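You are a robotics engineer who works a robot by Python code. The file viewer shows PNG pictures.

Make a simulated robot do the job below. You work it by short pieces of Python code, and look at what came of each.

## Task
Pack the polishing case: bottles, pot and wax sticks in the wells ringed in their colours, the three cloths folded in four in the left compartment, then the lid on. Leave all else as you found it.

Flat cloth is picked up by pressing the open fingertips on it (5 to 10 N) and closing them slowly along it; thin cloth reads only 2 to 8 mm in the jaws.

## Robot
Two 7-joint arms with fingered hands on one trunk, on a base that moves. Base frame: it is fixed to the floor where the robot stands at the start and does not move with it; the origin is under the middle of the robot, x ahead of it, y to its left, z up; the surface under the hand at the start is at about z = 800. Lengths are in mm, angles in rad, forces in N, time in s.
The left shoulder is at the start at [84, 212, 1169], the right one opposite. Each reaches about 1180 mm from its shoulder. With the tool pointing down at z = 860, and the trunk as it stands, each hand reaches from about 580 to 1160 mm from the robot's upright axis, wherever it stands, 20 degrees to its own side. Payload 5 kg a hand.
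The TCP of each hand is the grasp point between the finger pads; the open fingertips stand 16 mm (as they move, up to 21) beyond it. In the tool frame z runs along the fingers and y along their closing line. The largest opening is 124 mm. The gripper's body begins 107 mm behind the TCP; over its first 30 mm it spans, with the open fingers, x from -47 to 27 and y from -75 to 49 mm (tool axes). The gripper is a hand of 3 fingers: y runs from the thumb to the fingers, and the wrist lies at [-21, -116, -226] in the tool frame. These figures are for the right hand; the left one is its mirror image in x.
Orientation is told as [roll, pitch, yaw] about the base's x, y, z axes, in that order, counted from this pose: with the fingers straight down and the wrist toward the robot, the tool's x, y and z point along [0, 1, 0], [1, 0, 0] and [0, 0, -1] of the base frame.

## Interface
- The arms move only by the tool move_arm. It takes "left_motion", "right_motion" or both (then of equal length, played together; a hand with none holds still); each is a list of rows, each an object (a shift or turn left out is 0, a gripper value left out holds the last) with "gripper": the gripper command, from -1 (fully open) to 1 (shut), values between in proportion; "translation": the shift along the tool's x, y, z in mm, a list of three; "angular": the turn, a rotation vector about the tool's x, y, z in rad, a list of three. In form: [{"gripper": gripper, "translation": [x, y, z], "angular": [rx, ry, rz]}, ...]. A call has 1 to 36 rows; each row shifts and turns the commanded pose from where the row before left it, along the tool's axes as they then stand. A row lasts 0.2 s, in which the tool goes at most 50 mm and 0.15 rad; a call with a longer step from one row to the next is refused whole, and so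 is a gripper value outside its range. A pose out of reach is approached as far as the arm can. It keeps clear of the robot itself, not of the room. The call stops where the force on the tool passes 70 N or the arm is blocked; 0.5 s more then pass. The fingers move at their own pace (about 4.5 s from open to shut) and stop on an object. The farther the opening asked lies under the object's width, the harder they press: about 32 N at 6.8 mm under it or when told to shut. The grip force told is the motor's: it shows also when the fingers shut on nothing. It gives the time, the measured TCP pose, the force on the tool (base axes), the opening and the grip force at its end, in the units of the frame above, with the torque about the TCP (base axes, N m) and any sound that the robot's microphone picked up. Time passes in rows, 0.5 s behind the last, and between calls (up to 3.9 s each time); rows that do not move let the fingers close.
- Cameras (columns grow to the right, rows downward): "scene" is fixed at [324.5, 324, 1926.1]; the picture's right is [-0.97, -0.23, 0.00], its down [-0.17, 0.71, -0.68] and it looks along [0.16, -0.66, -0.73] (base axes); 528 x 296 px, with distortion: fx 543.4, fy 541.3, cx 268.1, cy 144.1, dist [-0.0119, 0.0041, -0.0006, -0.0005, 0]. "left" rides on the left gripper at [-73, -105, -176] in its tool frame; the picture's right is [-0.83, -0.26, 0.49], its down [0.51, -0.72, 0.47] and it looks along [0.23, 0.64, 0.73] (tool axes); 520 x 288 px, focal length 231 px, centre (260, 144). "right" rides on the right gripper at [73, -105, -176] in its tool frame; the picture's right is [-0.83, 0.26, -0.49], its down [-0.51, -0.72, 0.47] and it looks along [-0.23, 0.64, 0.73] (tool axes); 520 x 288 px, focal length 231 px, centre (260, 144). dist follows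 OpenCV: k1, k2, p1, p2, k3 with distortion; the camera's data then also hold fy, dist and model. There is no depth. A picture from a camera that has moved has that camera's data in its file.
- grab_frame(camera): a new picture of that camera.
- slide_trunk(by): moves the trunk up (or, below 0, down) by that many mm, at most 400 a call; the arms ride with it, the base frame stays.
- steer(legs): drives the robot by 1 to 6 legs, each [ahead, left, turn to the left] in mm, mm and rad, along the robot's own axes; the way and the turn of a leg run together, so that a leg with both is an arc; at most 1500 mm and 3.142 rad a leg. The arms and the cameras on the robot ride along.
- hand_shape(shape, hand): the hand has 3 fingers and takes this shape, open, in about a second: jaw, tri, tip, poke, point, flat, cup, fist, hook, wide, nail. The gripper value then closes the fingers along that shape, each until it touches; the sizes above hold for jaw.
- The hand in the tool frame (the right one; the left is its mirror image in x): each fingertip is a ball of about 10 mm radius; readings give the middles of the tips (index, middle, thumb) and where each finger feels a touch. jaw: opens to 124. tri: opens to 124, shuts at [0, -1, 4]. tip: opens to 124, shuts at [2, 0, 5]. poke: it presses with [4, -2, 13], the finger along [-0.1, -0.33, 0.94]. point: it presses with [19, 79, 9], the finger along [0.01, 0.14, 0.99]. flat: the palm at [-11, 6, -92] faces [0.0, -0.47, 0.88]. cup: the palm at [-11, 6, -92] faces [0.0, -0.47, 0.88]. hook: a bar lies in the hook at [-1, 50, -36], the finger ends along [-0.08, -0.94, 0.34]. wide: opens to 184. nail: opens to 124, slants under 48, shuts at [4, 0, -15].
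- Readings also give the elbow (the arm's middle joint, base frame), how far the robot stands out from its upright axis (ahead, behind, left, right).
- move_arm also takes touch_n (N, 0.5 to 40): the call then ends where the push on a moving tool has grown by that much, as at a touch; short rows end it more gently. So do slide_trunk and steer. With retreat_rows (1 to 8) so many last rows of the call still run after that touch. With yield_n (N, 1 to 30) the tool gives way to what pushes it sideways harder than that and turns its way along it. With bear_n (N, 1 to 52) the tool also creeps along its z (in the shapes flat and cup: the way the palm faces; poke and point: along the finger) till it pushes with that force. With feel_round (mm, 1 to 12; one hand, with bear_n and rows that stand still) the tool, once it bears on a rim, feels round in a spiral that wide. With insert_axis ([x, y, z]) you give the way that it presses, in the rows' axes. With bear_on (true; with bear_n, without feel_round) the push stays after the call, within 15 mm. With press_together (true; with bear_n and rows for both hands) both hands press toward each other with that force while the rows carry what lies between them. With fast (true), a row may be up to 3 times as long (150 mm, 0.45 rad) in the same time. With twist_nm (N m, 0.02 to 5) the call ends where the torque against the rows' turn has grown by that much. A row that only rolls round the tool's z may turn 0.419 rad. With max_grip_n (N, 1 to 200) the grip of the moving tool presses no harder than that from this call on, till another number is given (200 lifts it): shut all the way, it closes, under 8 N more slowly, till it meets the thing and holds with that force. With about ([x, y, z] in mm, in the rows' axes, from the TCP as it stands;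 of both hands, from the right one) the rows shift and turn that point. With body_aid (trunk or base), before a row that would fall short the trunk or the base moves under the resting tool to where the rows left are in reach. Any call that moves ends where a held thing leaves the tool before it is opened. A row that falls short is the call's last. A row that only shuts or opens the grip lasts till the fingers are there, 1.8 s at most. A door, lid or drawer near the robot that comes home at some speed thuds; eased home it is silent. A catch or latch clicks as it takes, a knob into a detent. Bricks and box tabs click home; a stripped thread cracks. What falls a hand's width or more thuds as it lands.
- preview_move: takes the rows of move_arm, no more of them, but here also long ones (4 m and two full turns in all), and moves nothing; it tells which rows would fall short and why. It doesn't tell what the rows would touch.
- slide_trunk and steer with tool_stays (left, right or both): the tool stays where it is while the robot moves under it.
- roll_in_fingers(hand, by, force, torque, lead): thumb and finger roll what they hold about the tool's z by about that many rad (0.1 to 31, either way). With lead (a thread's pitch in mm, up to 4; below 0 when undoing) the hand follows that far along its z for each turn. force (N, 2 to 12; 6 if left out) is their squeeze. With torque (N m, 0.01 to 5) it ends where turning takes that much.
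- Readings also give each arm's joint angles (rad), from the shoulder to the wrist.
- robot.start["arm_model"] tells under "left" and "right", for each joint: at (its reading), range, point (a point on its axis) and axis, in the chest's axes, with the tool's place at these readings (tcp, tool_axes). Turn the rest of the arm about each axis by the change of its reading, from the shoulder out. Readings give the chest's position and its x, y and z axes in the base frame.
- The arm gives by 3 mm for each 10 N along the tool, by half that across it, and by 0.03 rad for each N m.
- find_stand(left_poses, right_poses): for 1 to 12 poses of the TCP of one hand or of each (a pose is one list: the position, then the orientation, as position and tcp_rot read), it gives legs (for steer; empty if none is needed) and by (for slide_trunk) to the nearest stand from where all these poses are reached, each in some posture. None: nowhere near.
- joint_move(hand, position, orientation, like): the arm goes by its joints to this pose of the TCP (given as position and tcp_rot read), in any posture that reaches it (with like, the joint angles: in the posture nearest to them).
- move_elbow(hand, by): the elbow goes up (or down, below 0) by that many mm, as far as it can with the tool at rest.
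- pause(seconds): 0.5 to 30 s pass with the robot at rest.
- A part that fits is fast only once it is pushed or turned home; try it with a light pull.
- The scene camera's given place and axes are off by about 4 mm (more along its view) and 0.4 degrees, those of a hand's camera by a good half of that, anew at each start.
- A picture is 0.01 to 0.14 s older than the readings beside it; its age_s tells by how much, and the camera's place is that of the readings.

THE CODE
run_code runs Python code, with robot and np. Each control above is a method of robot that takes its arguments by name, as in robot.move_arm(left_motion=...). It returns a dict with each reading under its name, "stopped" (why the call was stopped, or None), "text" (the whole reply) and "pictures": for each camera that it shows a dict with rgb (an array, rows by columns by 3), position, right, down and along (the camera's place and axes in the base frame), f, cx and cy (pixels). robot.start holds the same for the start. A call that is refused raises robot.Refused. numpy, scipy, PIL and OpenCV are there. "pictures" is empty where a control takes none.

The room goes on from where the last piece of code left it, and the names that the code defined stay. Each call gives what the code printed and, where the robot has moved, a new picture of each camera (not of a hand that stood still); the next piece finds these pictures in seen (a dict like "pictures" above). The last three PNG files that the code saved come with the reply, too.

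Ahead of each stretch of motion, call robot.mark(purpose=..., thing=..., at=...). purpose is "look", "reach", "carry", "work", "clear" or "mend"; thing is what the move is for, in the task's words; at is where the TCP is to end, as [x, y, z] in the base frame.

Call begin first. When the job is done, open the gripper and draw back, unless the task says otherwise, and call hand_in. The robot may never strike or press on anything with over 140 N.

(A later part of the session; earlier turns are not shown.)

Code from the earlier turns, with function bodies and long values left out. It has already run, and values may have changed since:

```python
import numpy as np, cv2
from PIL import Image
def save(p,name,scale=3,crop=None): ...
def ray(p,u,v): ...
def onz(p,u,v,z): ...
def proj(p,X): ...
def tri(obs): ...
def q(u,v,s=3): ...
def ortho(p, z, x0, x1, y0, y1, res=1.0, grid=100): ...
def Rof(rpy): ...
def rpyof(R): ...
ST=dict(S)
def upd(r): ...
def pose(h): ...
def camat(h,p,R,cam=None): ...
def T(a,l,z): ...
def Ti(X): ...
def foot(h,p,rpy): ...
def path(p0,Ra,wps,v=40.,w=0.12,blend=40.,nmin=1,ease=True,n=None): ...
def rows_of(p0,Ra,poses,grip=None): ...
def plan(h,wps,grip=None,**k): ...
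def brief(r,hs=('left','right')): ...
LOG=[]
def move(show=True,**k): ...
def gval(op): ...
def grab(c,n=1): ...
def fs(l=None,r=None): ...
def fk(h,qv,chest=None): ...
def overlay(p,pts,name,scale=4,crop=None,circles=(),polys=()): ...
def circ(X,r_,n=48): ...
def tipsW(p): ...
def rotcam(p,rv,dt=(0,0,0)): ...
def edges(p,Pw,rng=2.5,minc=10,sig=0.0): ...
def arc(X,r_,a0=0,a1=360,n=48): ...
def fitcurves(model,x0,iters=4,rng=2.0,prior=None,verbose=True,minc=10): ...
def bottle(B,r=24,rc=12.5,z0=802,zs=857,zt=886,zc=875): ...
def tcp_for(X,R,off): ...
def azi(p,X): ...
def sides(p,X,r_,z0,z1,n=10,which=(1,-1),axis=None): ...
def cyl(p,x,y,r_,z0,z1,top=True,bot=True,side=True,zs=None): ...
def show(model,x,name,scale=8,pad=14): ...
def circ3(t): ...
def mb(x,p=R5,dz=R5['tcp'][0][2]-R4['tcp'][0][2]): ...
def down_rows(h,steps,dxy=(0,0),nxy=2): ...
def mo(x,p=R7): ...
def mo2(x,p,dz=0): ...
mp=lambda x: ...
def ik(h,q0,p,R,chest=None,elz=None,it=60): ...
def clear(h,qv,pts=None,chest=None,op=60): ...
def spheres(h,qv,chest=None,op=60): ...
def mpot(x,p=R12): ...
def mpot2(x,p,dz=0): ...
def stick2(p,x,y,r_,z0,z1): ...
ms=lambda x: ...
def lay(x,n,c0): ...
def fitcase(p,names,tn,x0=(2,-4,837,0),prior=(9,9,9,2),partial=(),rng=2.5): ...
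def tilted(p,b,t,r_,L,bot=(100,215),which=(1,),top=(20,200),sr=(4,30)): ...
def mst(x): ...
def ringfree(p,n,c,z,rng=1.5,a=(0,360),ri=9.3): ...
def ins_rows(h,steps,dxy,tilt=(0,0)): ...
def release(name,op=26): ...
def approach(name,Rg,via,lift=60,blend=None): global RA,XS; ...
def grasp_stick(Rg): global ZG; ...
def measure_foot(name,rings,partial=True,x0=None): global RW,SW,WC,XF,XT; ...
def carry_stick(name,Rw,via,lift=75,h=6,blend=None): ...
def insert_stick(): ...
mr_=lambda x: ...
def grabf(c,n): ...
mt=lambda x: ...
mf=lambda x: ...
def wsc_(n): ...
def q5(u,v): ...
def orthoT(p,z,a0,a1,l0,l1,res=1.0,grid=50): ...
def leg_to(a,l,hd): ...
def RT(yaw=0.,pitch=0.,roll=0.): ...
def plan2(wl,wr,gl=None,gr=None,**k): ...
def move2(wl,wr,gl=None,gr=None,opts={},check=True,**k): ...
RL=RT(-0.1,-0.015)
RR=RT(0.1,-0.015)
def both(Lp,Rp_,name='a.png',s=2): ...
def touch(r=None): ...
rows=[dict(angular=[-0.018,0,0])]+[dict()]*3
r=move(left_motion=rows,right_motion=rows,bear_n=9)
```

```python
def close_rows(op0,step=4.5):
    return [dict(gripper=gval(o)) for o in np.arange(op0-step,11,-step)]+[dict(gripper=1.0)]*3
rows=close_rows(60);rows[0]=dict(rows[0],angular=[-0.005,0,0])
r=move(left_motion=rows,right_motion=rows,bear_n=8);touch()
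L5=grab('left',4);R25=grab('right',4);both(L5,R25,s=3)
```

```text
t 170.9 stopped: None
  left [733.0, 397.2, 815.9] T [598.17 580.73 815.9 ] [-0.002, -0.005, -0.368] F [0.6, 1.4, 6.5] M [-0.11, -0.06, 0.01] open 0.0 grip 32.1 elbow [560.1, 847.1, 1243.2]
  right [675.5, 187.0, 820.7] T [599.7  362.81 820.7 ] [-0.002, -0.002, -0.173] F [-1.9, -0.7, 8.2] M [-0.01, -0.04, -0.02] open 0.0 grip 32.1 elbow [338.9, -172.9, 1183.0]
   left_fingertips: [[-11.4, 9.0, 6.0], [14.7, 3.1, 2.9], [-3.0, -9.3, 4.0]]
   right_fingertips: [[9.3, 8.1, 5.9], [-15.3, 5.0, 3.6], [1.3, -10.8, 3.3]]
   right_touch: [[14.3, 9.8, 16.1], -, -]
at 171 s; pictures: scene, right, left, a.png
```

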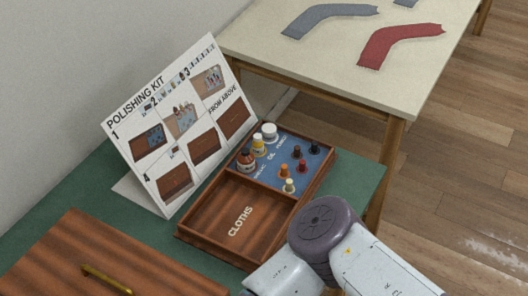

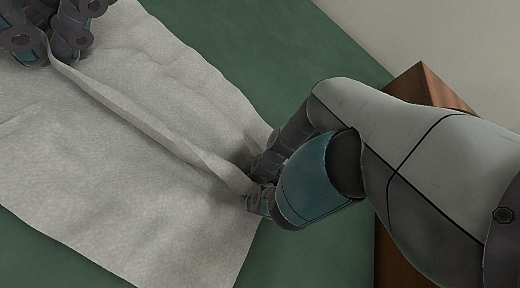

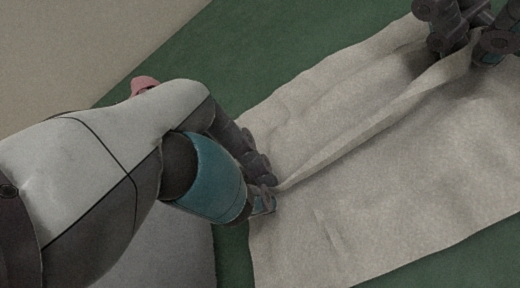

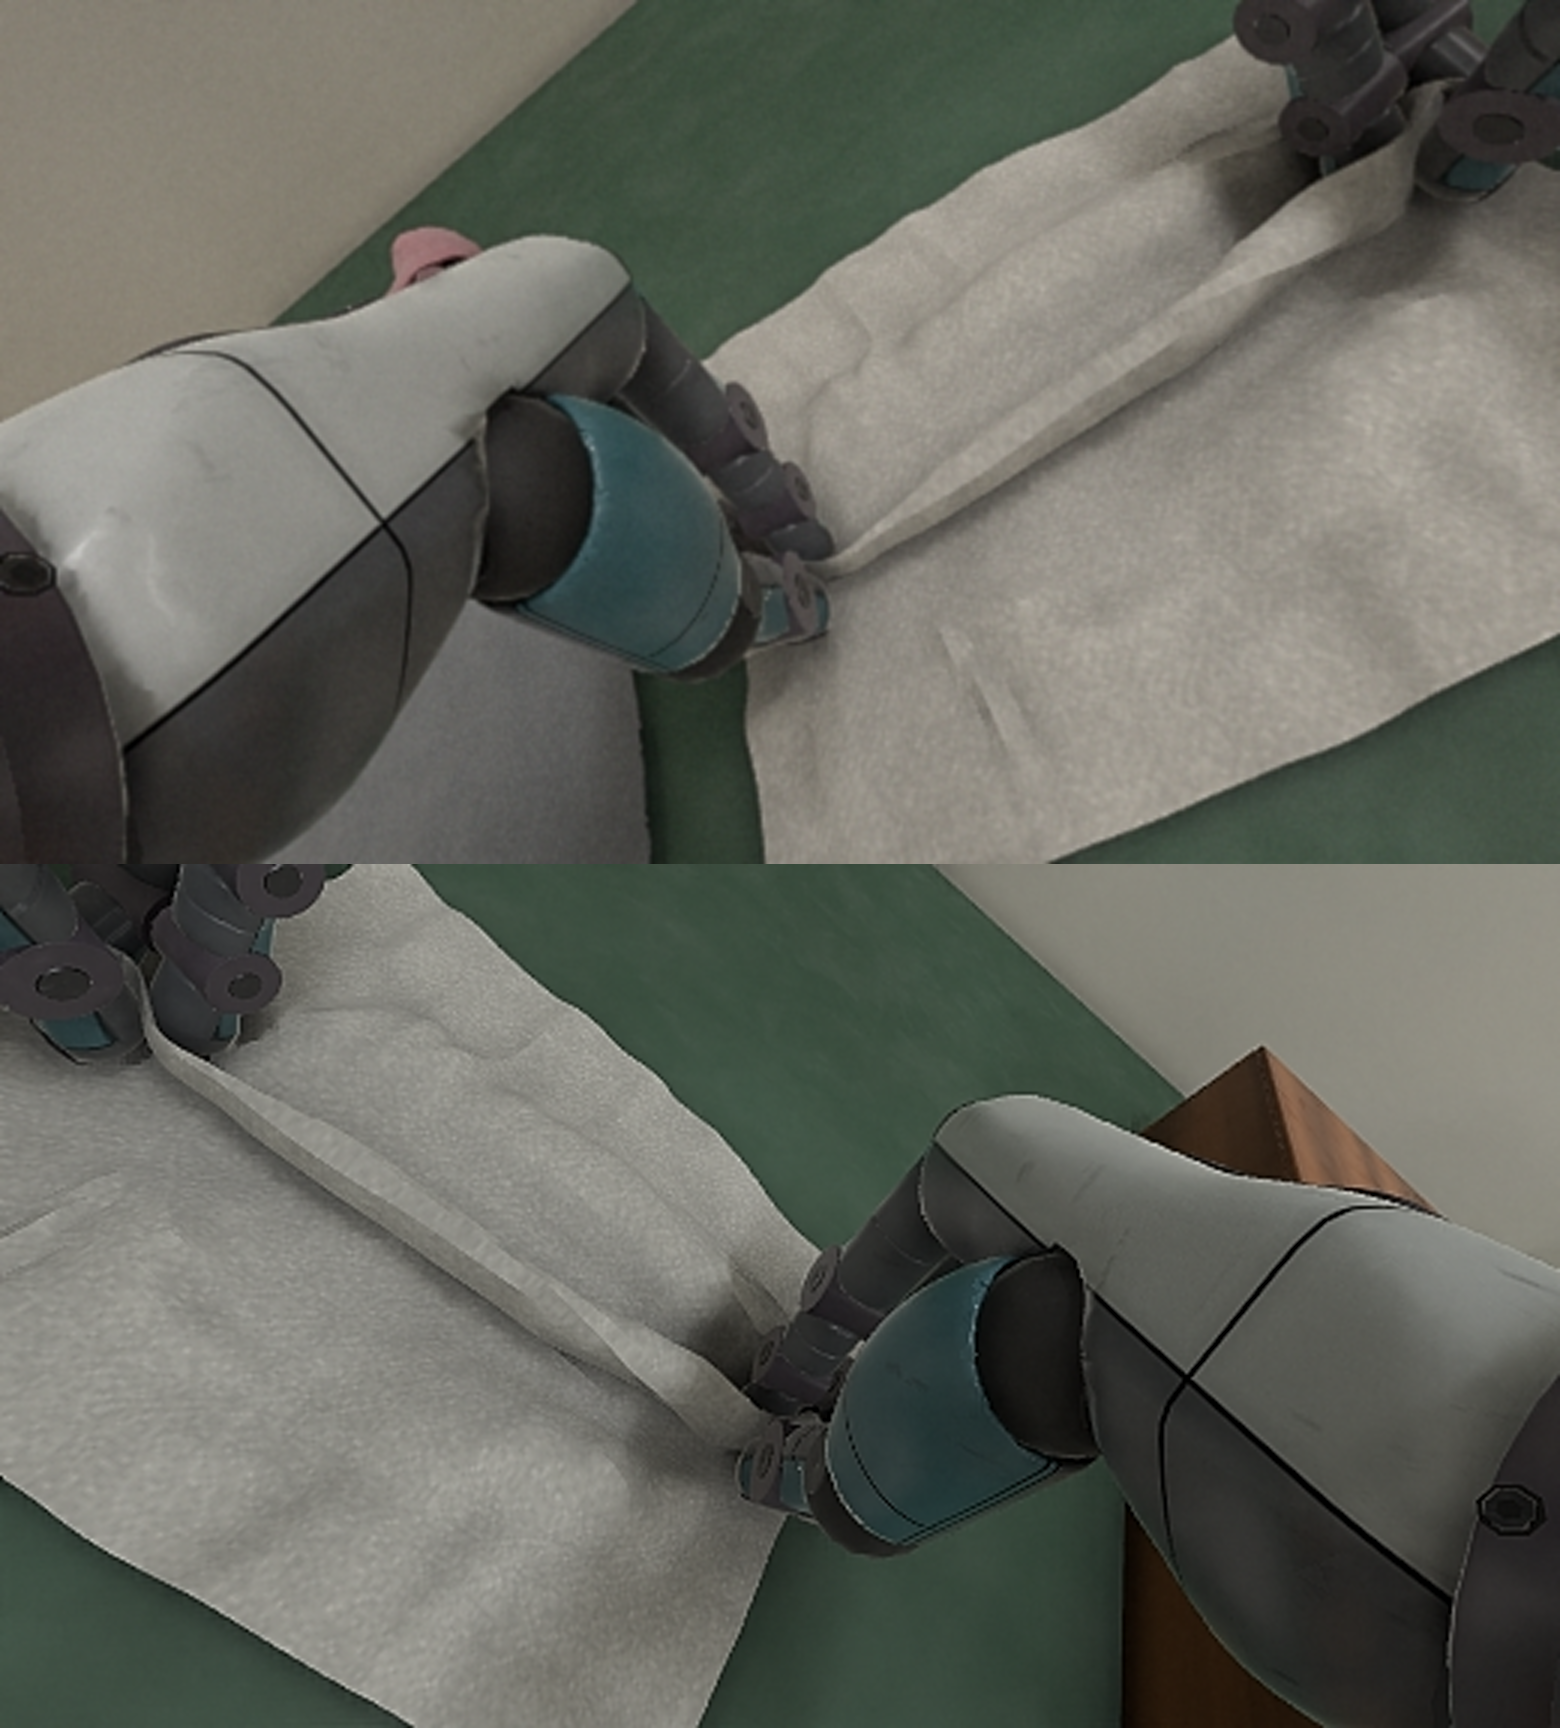

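```python
Image.fromarray(np.hstack([orthoT(L5,802,420,780,300,660,0.6),orthoT(R25,807,420,780,300,660,0.6)])).save('b.png')
pl,Rl=pose('left');pr,Rr_=pose('right')
r=move2([(pl+T(-25,1.5,150),Rl)],[(pr+T(-25,-1.5,150),Rr_)],v=18)
L6=grab('left',4);R26=grab('right',4);both(L6,R26,s=3)
```

```text
t 173.3 stopped: None
  left [709.9, 404.6, 962.1] T [573.93 581.6  962.1 ] [-0.004, -0.001, -0.369] F [-0.4, -0.6, -0.8] M [-0.08, -0.06, 0.01] open 0.0 grip 31.9 elbow [545.9, 887.9, 1309.1]
  right [650.6, 192.2, 966.1] T [574.32 361.08 966.1 ] [-0.005, 0.002, -0.171] F [0.3, 1.3, -0.1] M [-0.06, 0.0, -0.03] open 0.0 grip 31.7 elbow [340.1, -202.9, 1248.8]
at 175 s; pictures: scene, right, left, b.png, a.png
```

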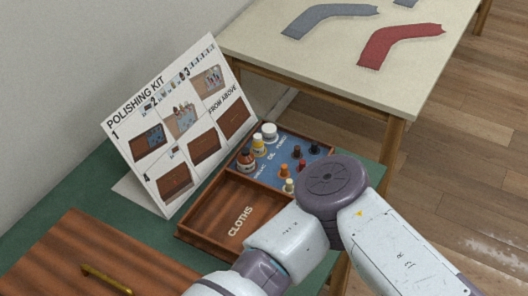

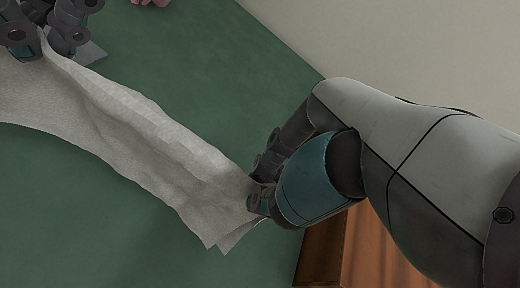

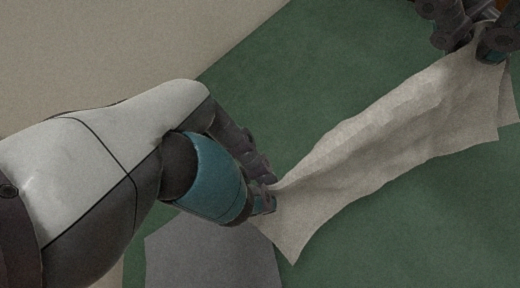

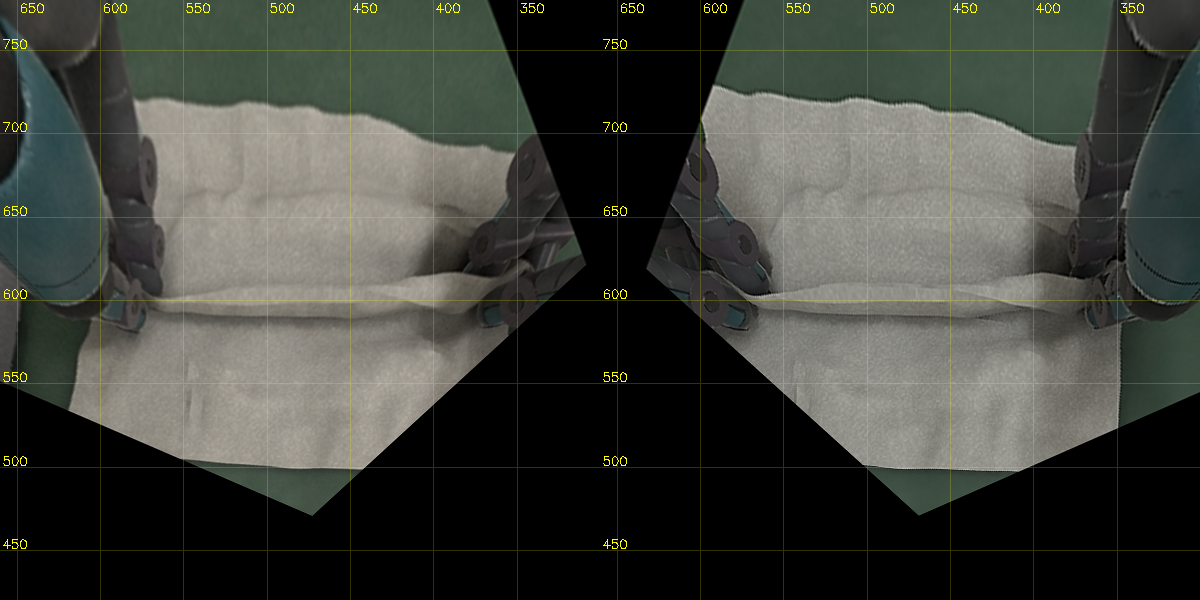

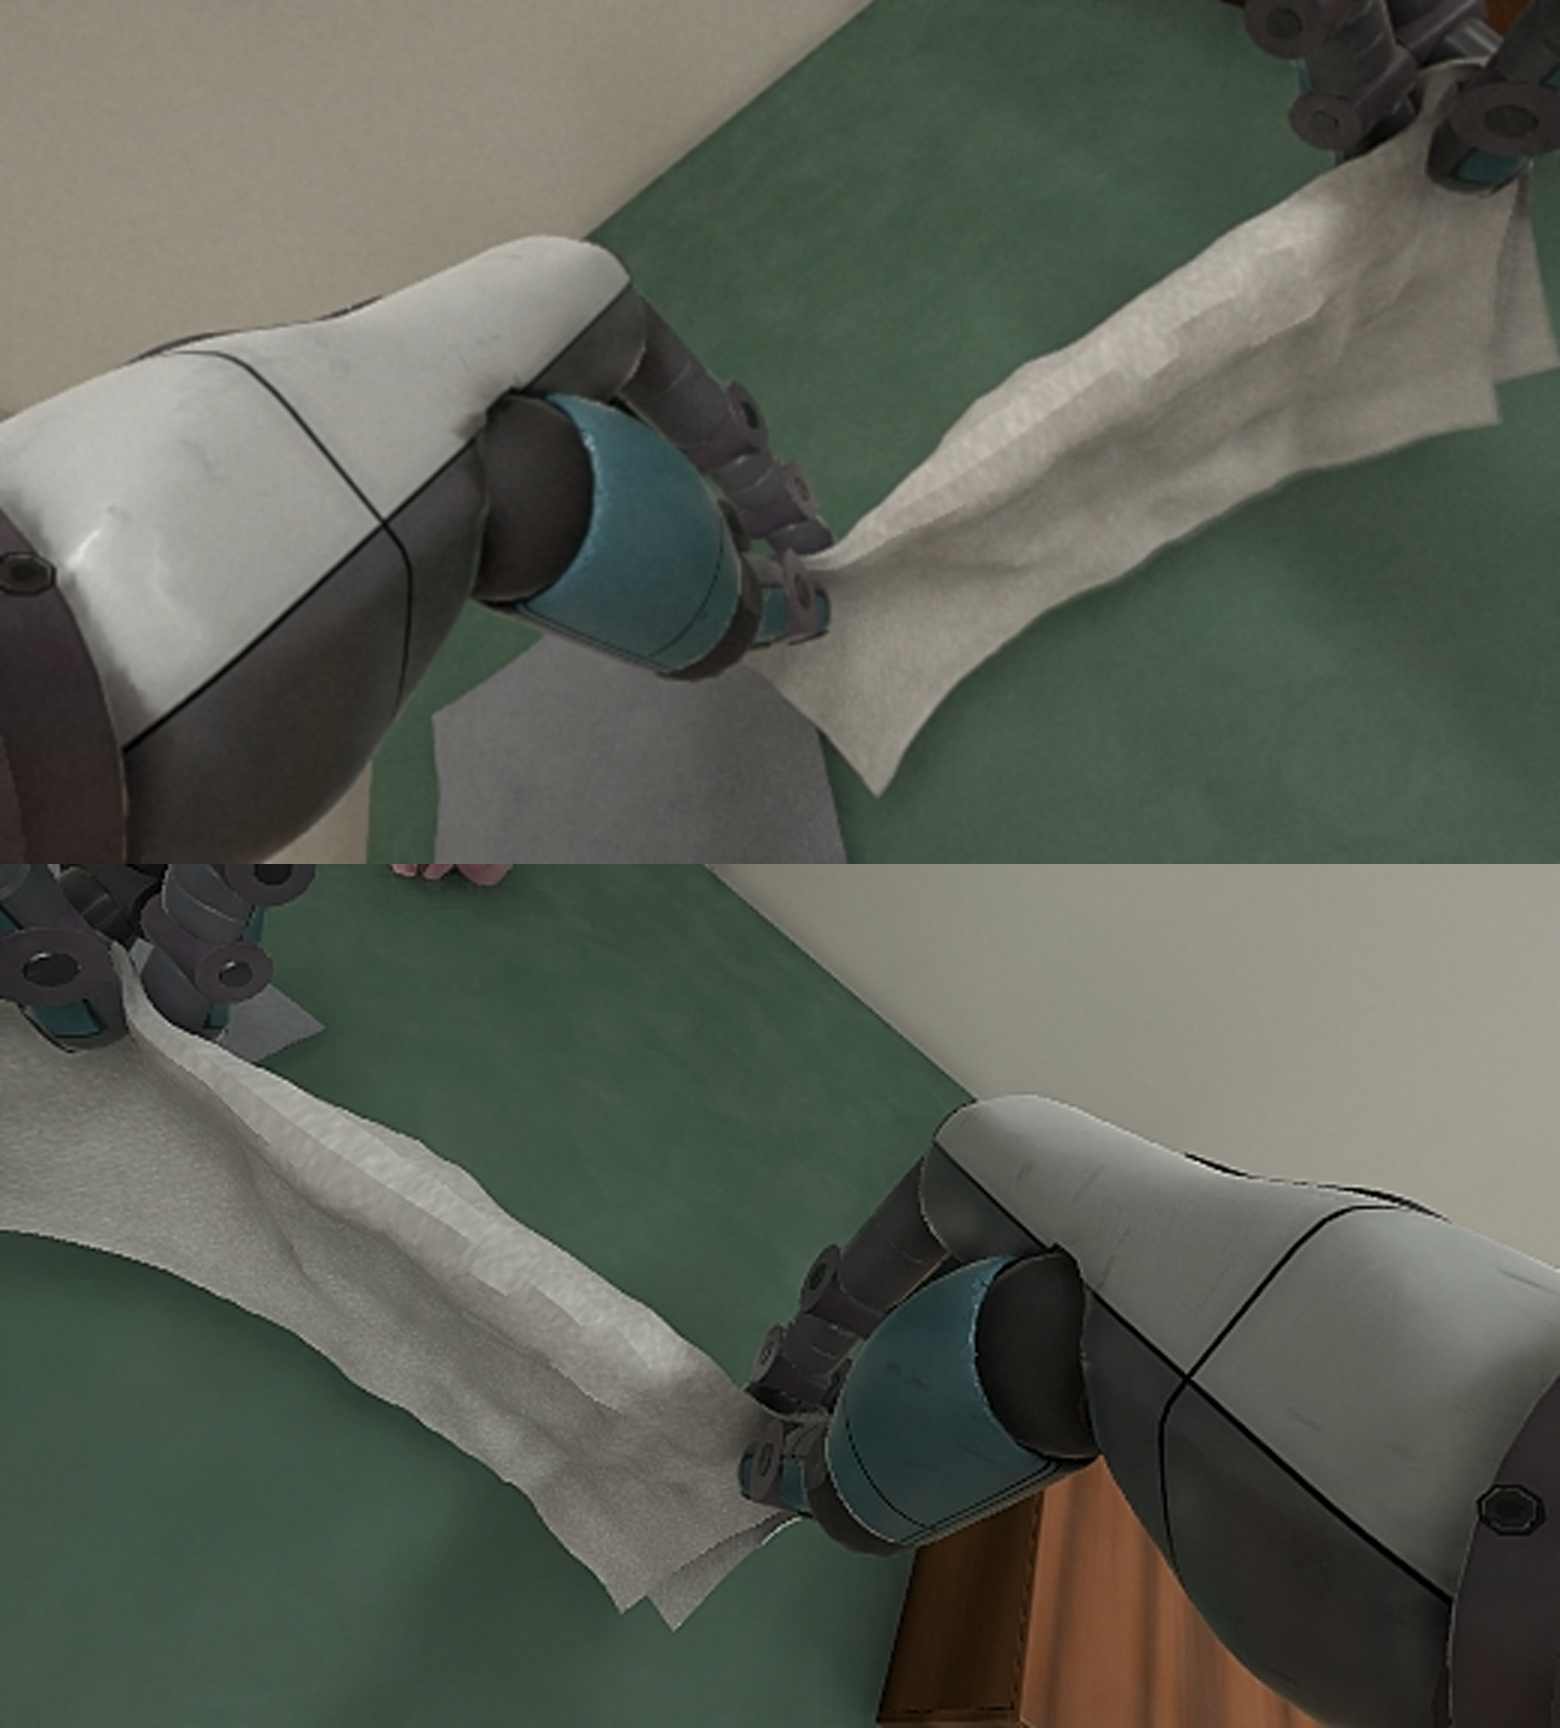

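```python
ZL,ZR=815.5,820.6
RL2=RT(-0.1,0.3);RR2=RT(0.1,0.3)
r=move2([(T(590,582,ZL+122),RL),(T(715,582,ZL+28),RT(-0.1,0.22)),(T(752,582,ZL+7),RL2)],[(T(590,361,ZR+122),RR),(T(715,361,ZR+28),RT(0.1,0.22)),(T(752,361,ZR+7),RR2)],v=16,blend=20)
L7=grab('left',4);R27=grab('right',4);both(L7,R27,s=3)
```

```text
t 178.2 stopped: None
  left [880.3, 356.1, 822.0] T [751.1  581.02 822.  ] [0.001, 0.3, -0.375] F [0.3, -0.1, -0.2] M [-0.11, 0.05, 0.0] open 0.0 grip 32.0 elbow [627.9, 723.8, 1265.0]
  right [821.8, 144.7, 827.2] T [751.98 361.68 827.2 ] [0.009, 0.297, -0.173] F [0.7, 0.9, -0.1] M [-0.06, 0.07, -0.01] open 0.0 grip 32.3 elbow [424.0, -105.1, 1214.0]
at 178 s; pictures: scene, right, left, a.png
```

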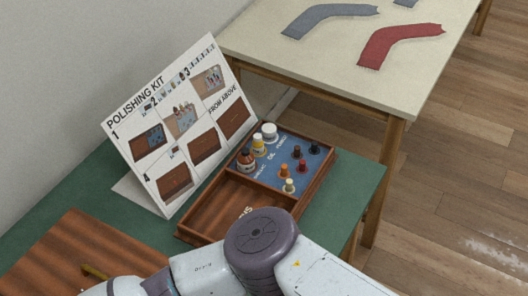

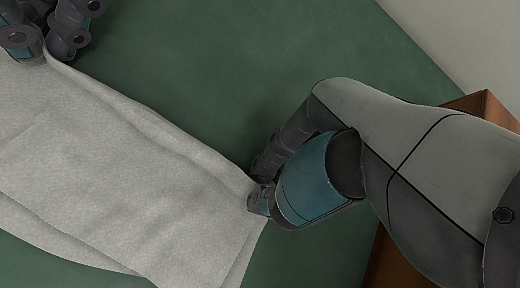

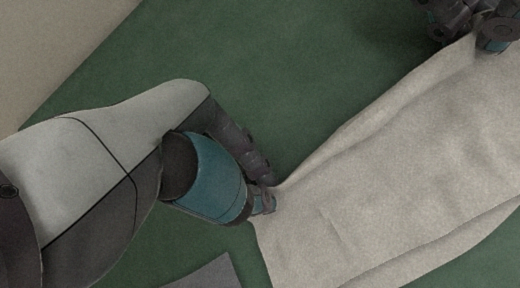

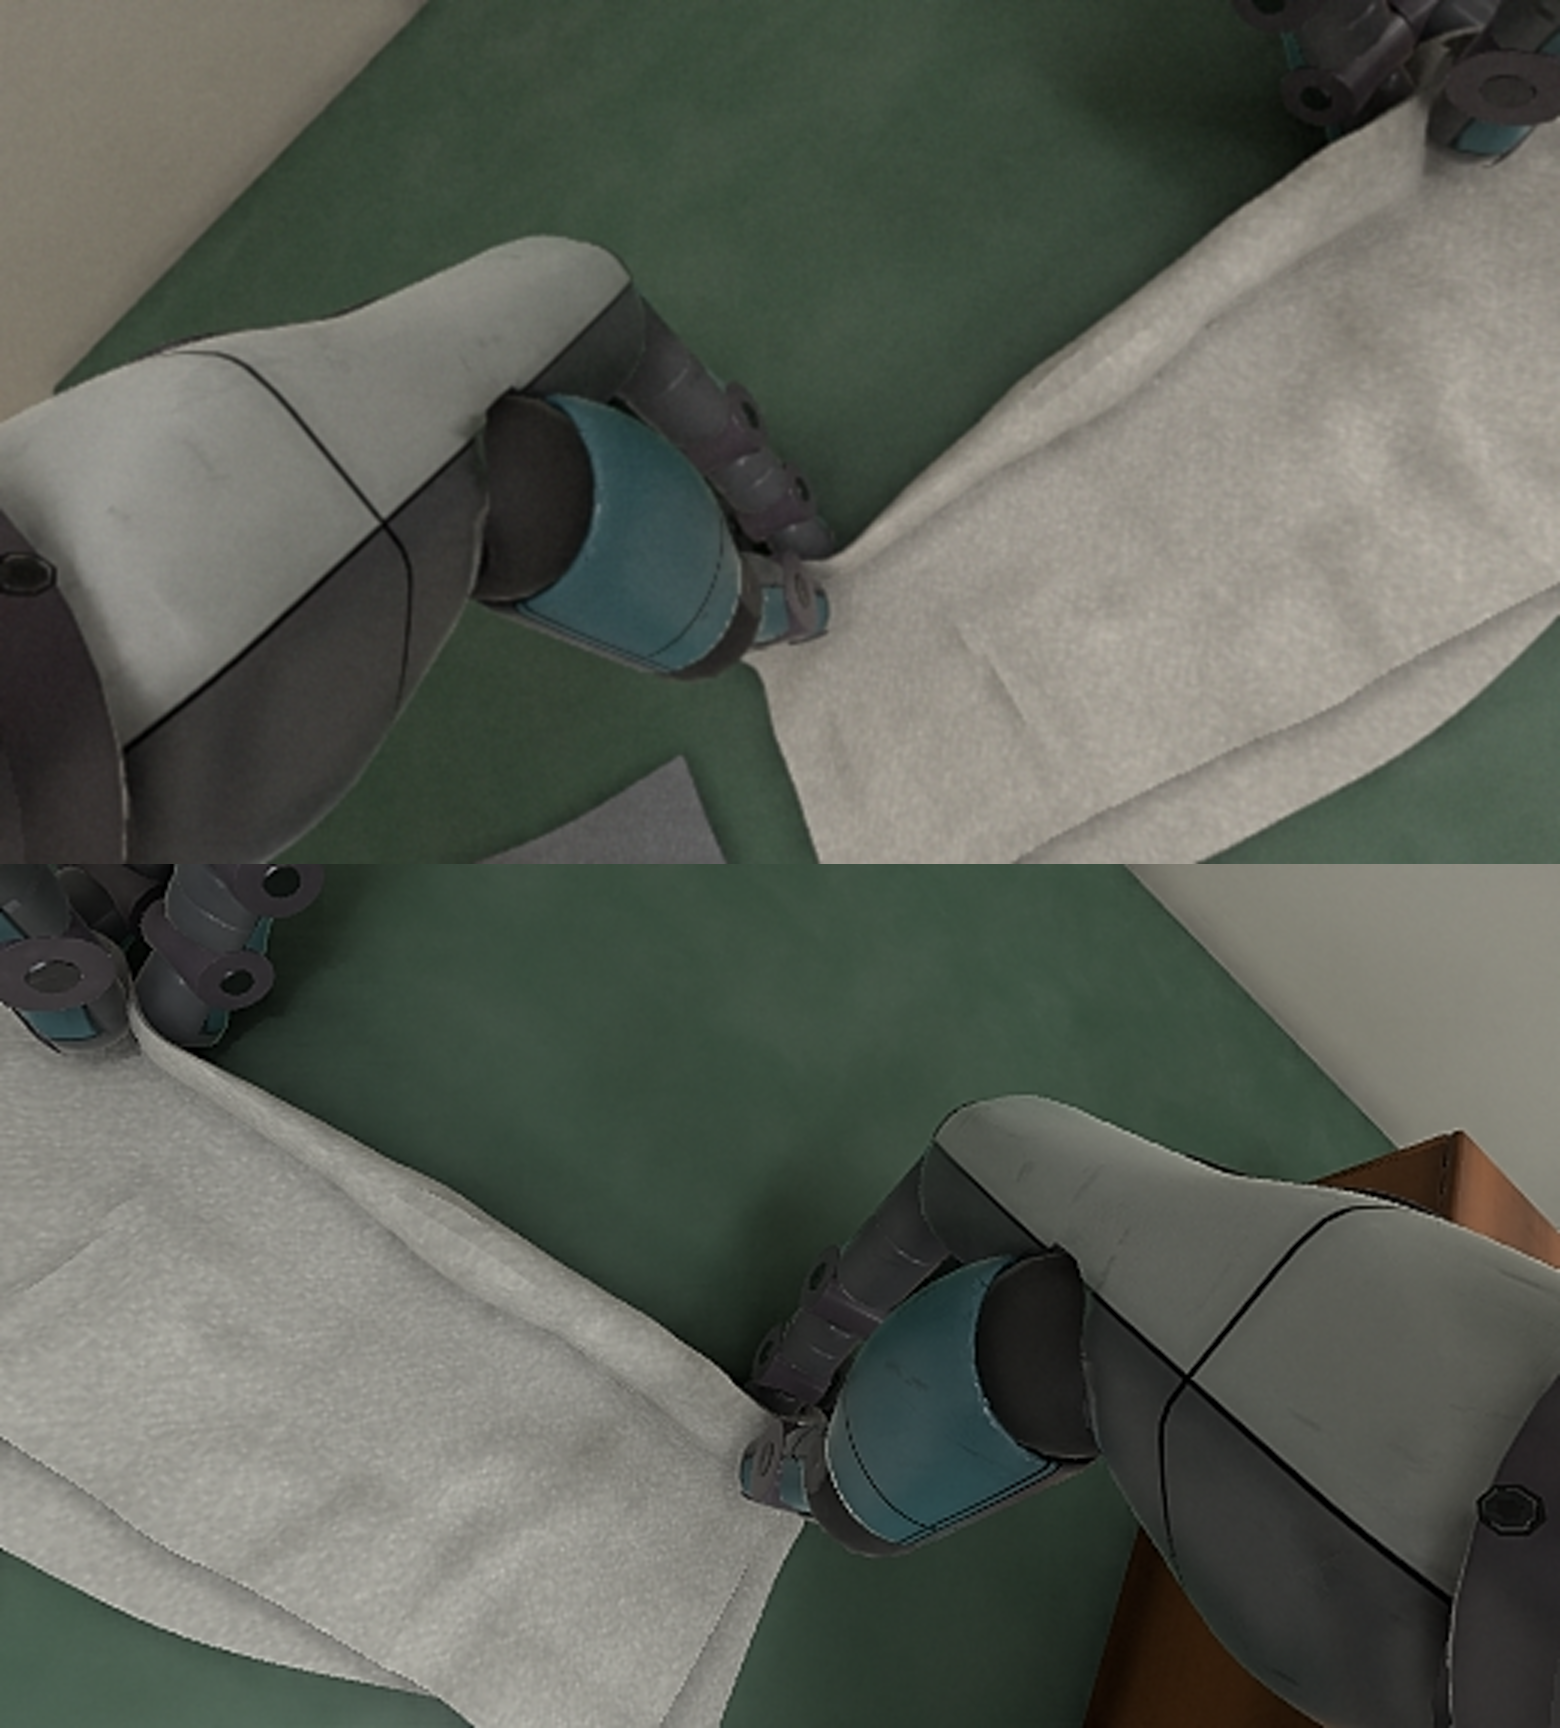

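```python
robot.mark(purpose='clear',thing='white cloth',at=[float(x) for x in T(680,470,950)])
pl,Rl=pose('left');pr,Rr_=pose('right')
gl=[gval(14),gval(22),gval(30),gval(34),gval(36)]
move2([(pl+T(4,0,7),Rl)],[(pr+T(4,0,7),Rr_)],gl,gl,n=5,ease=False)
pl,Rl=pose('left');pr,Rr_=pose('right')
move2([(pl+T(35,0,22),Rl),(pl+T(25,20,90),RT(-0.1,0.2)),(T(670,665,985),RT(-0.3,0.1))],[(pr+T(35,0,22),Rr_),(pr+T(25,0,90),RT(0.3,0.2)),(T(700,400,950),RT(1.0,0.0))],gval(60),gval(60),v=30,blend=20)
L8=grab('left',6);R28=grab('right',6);both(L8,R28,s=2)
Image.fromarray(np.hstack([orthoT(L8,804,560,860,290,680,0.5),orthoT(R28,808,560,860,290,680,0.5)])).save('b.png')
```

```text
t 180.1 stopped: None
  left [884.7, 355.6, 829.2] T [755.47 581.73 829.2 ] [0.001, 0.3, -0.375] F [0.6, 0.3, -0.1] M [-0.05, 0.1, -0.02] open 37.6 grip 0.1 elbow [627.9, 724.0, 1268.0]
  right [826.3, 142.9, 834.6] T [756.8  361.17 834.6 ] [0.007, 0.295, -0.173] F [0.2, 0.1, 0.2] M [-0.02, 0.04, 0.0] open 33.2 grip 0.0 elbow [426.1, -104.9, 1217.9]
t 183.8 stopped: None
  left [825.2, 458.7, 985.0] T [670.29 664.89 985.  ] [-0.004, 0.105, -0.578] F [0.1, 0.1, -0.8] M [-0.07, -0.03, 0.0] open 59.6 grip 0.0 elbow [545.9, 893.9, 1347.9]
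  right [782.4, 195.9, 949.5] T [700.2  400.31 949.5 ] [-0.002, 0.005, 0.721] F [-0.1, 0.2, 0.3] M [-0.07, -0.02, -0.02] open 56.5 grip 0.1 elbow [379.0, -176.1, 1265.0]
at 184 s; pictures: scene, right, left, a.png, b.png
```

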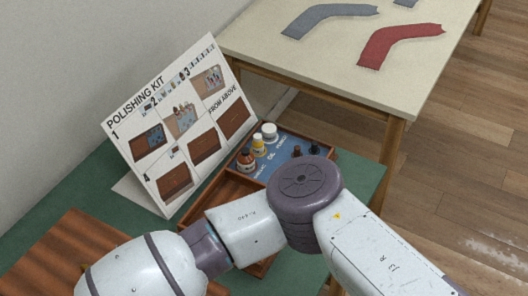

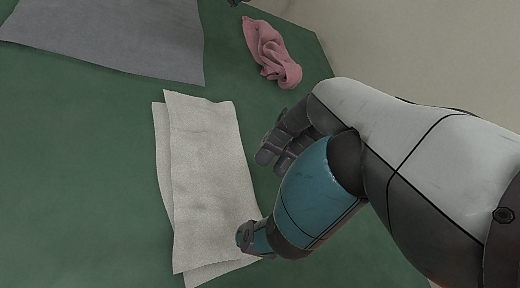

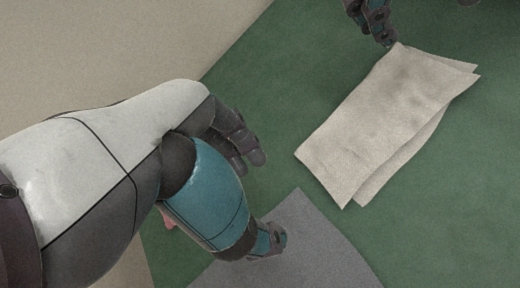

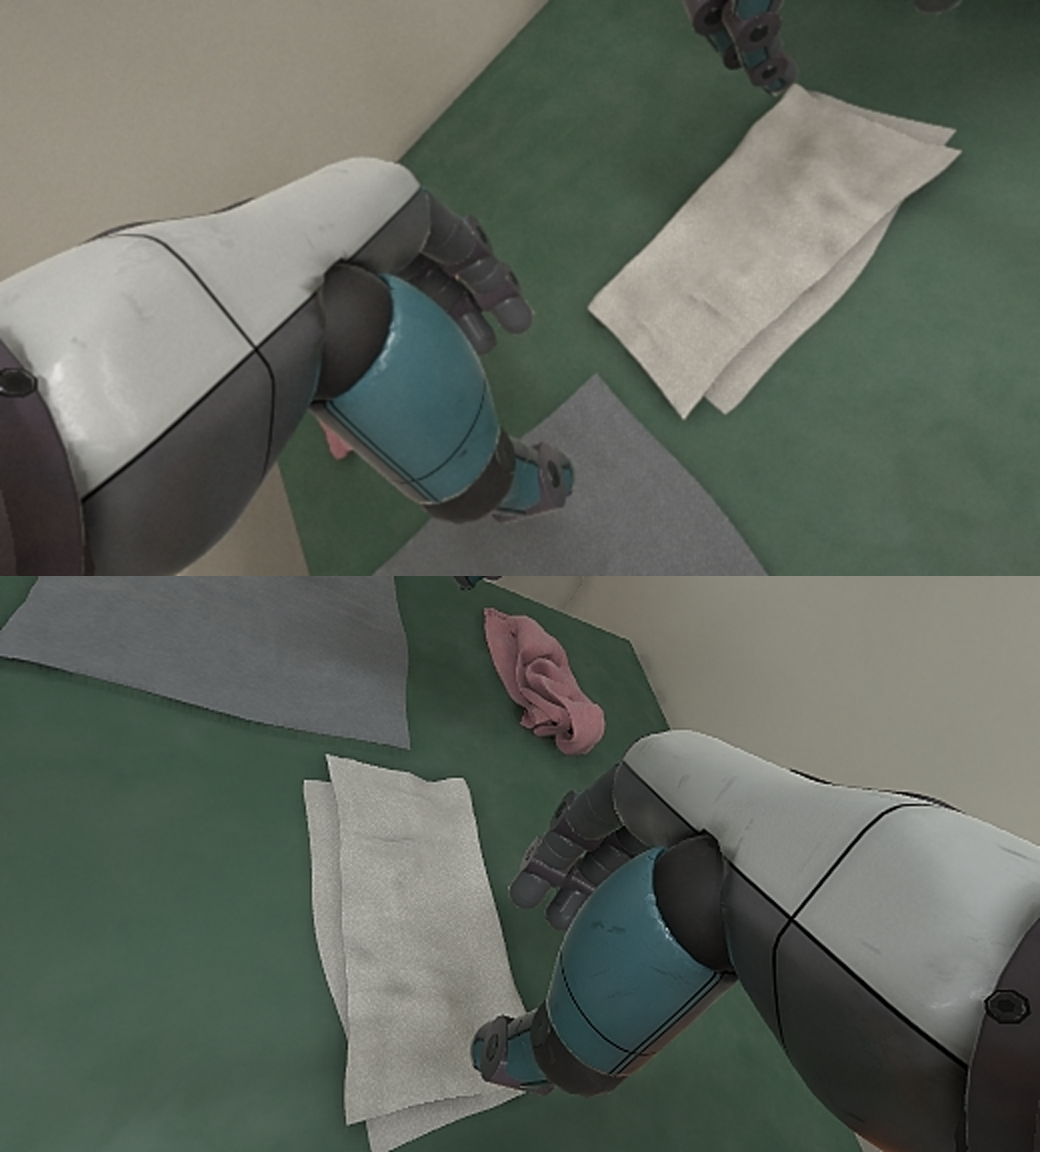

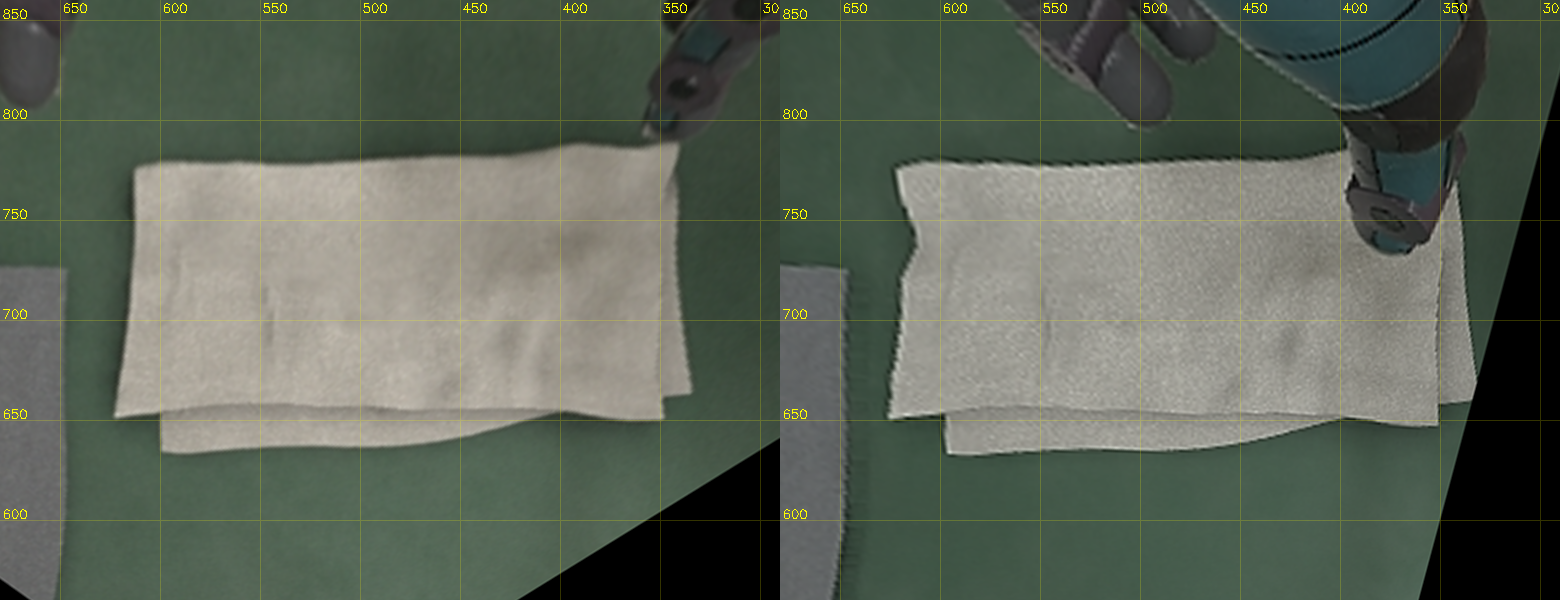

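```python
def lever(h):
    p,R=pose(h);F=np.array(ST[h+'_ft_force'])-F0[h][0];M=np.array(ST[h+'_moment'])-F0[h][1]
    f=R.T@F;m=R.T@M*1000
    # contact at (x,y,15): m_x = y*f_z - 15*f_y ; m_y = 15*f_x - x*f_z
    return np.array([(15*f[0]-m[1])/f[2],(m[0]+15*f[1])/f[2],-f[2]])
F0={}
def zero(*hs):
    for h in hs: F0[h]=(np.array(ST[h+'_ft_force']),np.array(ST[h+'_moment']))
robot.mark(purpose='reach',thing='white cloth',at=[float(x) for x in T(712,478,822)])
RQ=RT(np.pi/2,-0.008)
move(right_motion=plan('right',[(T(711,478,880),RQ),(T(711,478,831),RQ)],gval(56),v=28,blend=30));zero('right')
robot.mark(purpose='work',thing='white cloth',at=[float(x) for x in T(712,478,822)])
move(right_motion=[dict()]*6,bear_n=8);touch();print('centre of push',lever('right'))
R29=grab('right',4);L9=grab('left',4)
Image.fromarray(np.hstack([orthoT(L9,804,560,860,290,680,0.5),orthoT(R29,808,560,860,290,680,0.5)])).save('b.png')
```

```text
t 186.5 stopped: None
  right [814.3, 267.7, 831.3] T [711.48 478.06 831.3 ] [0.005, -0.011, 1.295] F [-0.2, 0.1, 0.5] M [-0.08, -0.04, -0.01] open 55.2 grip 0.0 elbow [436.0, -65.0, 1180.0]
t 188.3 stopped: None
  right [814.3, 268.9, 821.3] T [711.16 479.22 821.3 ] [0.004, -0.009, 1.295] F [-0.6, -0.2, 8.6] M [-0.19, -0.03, 0.01] open 56.1 grip 0.0 elbow [436.1, -59.9, 1174.2]
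   left_fingertips: [[-9.0, 38.8, 4.9], [15.5, 39.8, 5.2], [0.3, -40.8, 3.8]]
   right_fingertips: [[7.8, 38.0, 5.4], [-15.0, 36.9, 3.7], [-0.4, -38.9, 3.5]]
centre of push [ -3.11 -12.81   8.1 ]
at 188 s; pictures: scene, right, b.png
```

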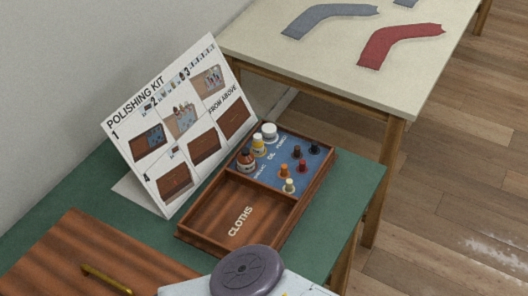

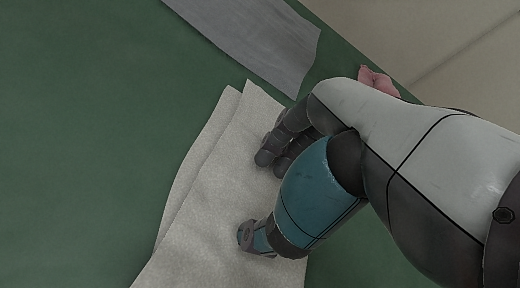

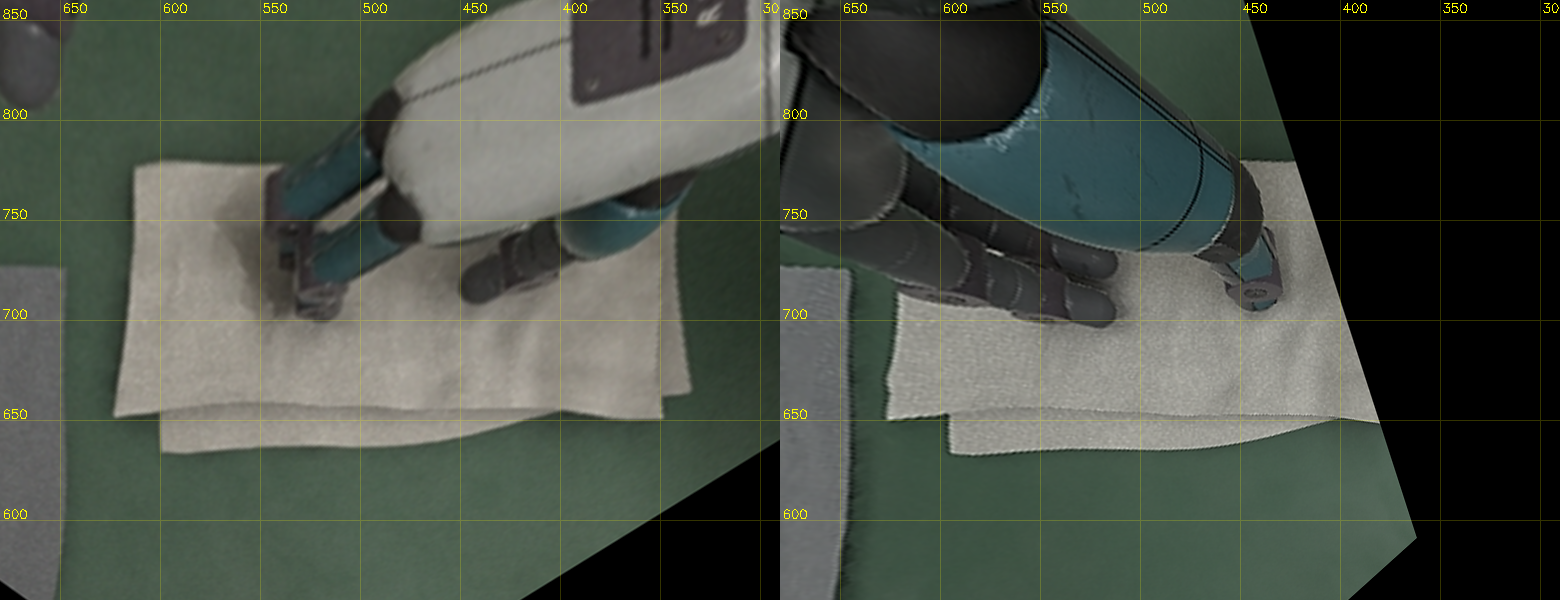

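```python
rows=[dict(gripper=gval(o)) for o in(51,46,41,36,31)];rows[0]['angular']=[0.003,0,0]
move(right_motion=rows,bear_n=8);touch();print('centre of push',lever('right'))
R29=grab('right',4);L9=grab('left',4)
Image.fromarray(np.hstack([orthoT(L9,804,560,860,290,680,0.5),orthoT(R29,808,560,860,290,680,0.5)])).save('b.png')
```

```text
t 191.2 stopped: None
  right [814.5, 268.1, 819.1] T [711.56 478.5  819.1 ] [0.004, -0.011, 1.295] F [-0.2, 0.4, 1.9] M [-0.09, -0.05, -0.02] open 21.4 grip 8.2 elbow [435.0, -59.8, 1172.1]
   left_fingertips: [[-9.0, 38.8, 4.9], [15.5, 39.8, 5.2], [0.3, -40.8, 3.8]]
   right_fingertips: [[8.8, 13.3, 1.7], [-15.7, 16.0, 2.1], [1.6, -6.5, -1.4]]
centre of push [-9.86 -8.18  1.4 ]
at 192 s; pictures: scene, right, b.png
```

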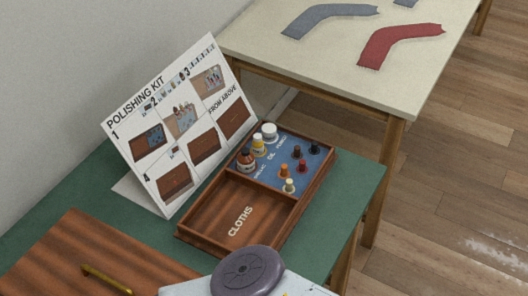

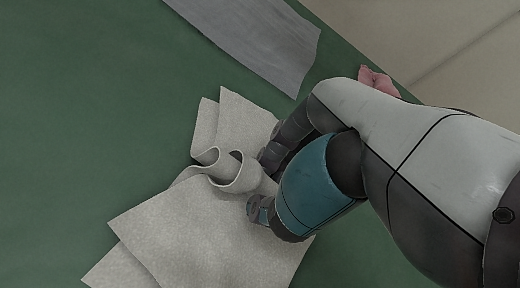

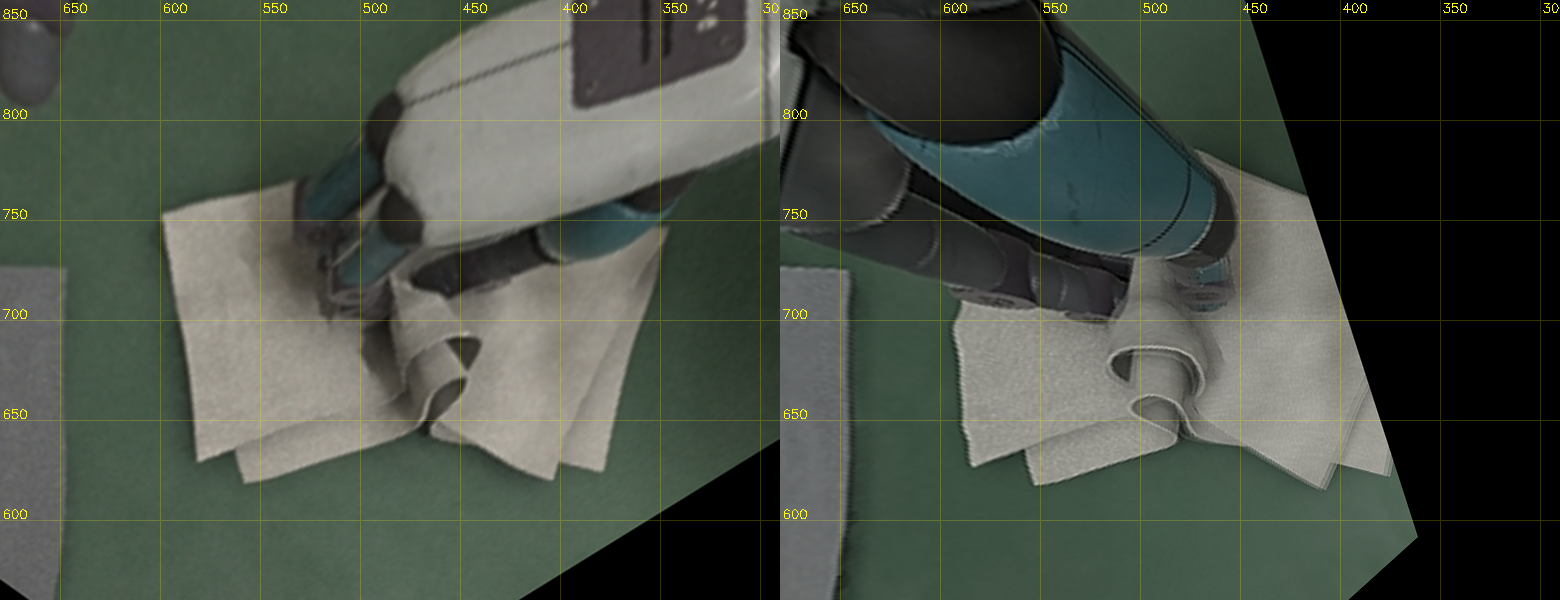

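```python
move(right_motion=[dict(gripper=1.0)]*3,bear_n=6);touch()
R29=grab('right',2);L9=grab('left',3)
Image.fromarray(np.hstack([orthoT(L9,804,560,860,290,680,0.5),orthoT(R29,808,560,860,290,680,0.5)])).save('b.png')
p,R=pose('right')
move(right_motion=plan('right',[(p+T(0,0,150),R)],v=18))
R30=grab('right',2);L10=grab('left',3);both(L10,R30,s=3)
```

```text
t 193.6 stopped: None
  right [814.5, 268.8, 819.8] T [711.38 479.18 819.8 ] [0.002, -0.009, 1.296] F [1.1, -0.2, 6.5] M [-0.04, 0.03, 0.01] open 6.5 grip 31.8 elbow [435.0, -59.8, 1172.1]
   left_fingertips: [[-9.0, 38.8, 4.9], [15.5, 39.8, 5.2], [0.3, -40.8, 3.8]]
   right_fingertips: [[11.6, 10.2, 3.6], [-14.7, 9.0, 4.1], [1.0, -7.5, 0.5]]
t 196.3 stopped: None
  right [813.9, 268.1, 966.2] T [710.99 478.34 966.2 ] [0.0, -0.005, 1.299] F [0.1, 0.6, -0.5] M [-0.08, 0.02, 0.02] open 4.4 grip 31.8 elbow [442.0, -99.9, 1247.1]
at 197 s; pictures: scene, right, b.png, a.png
```

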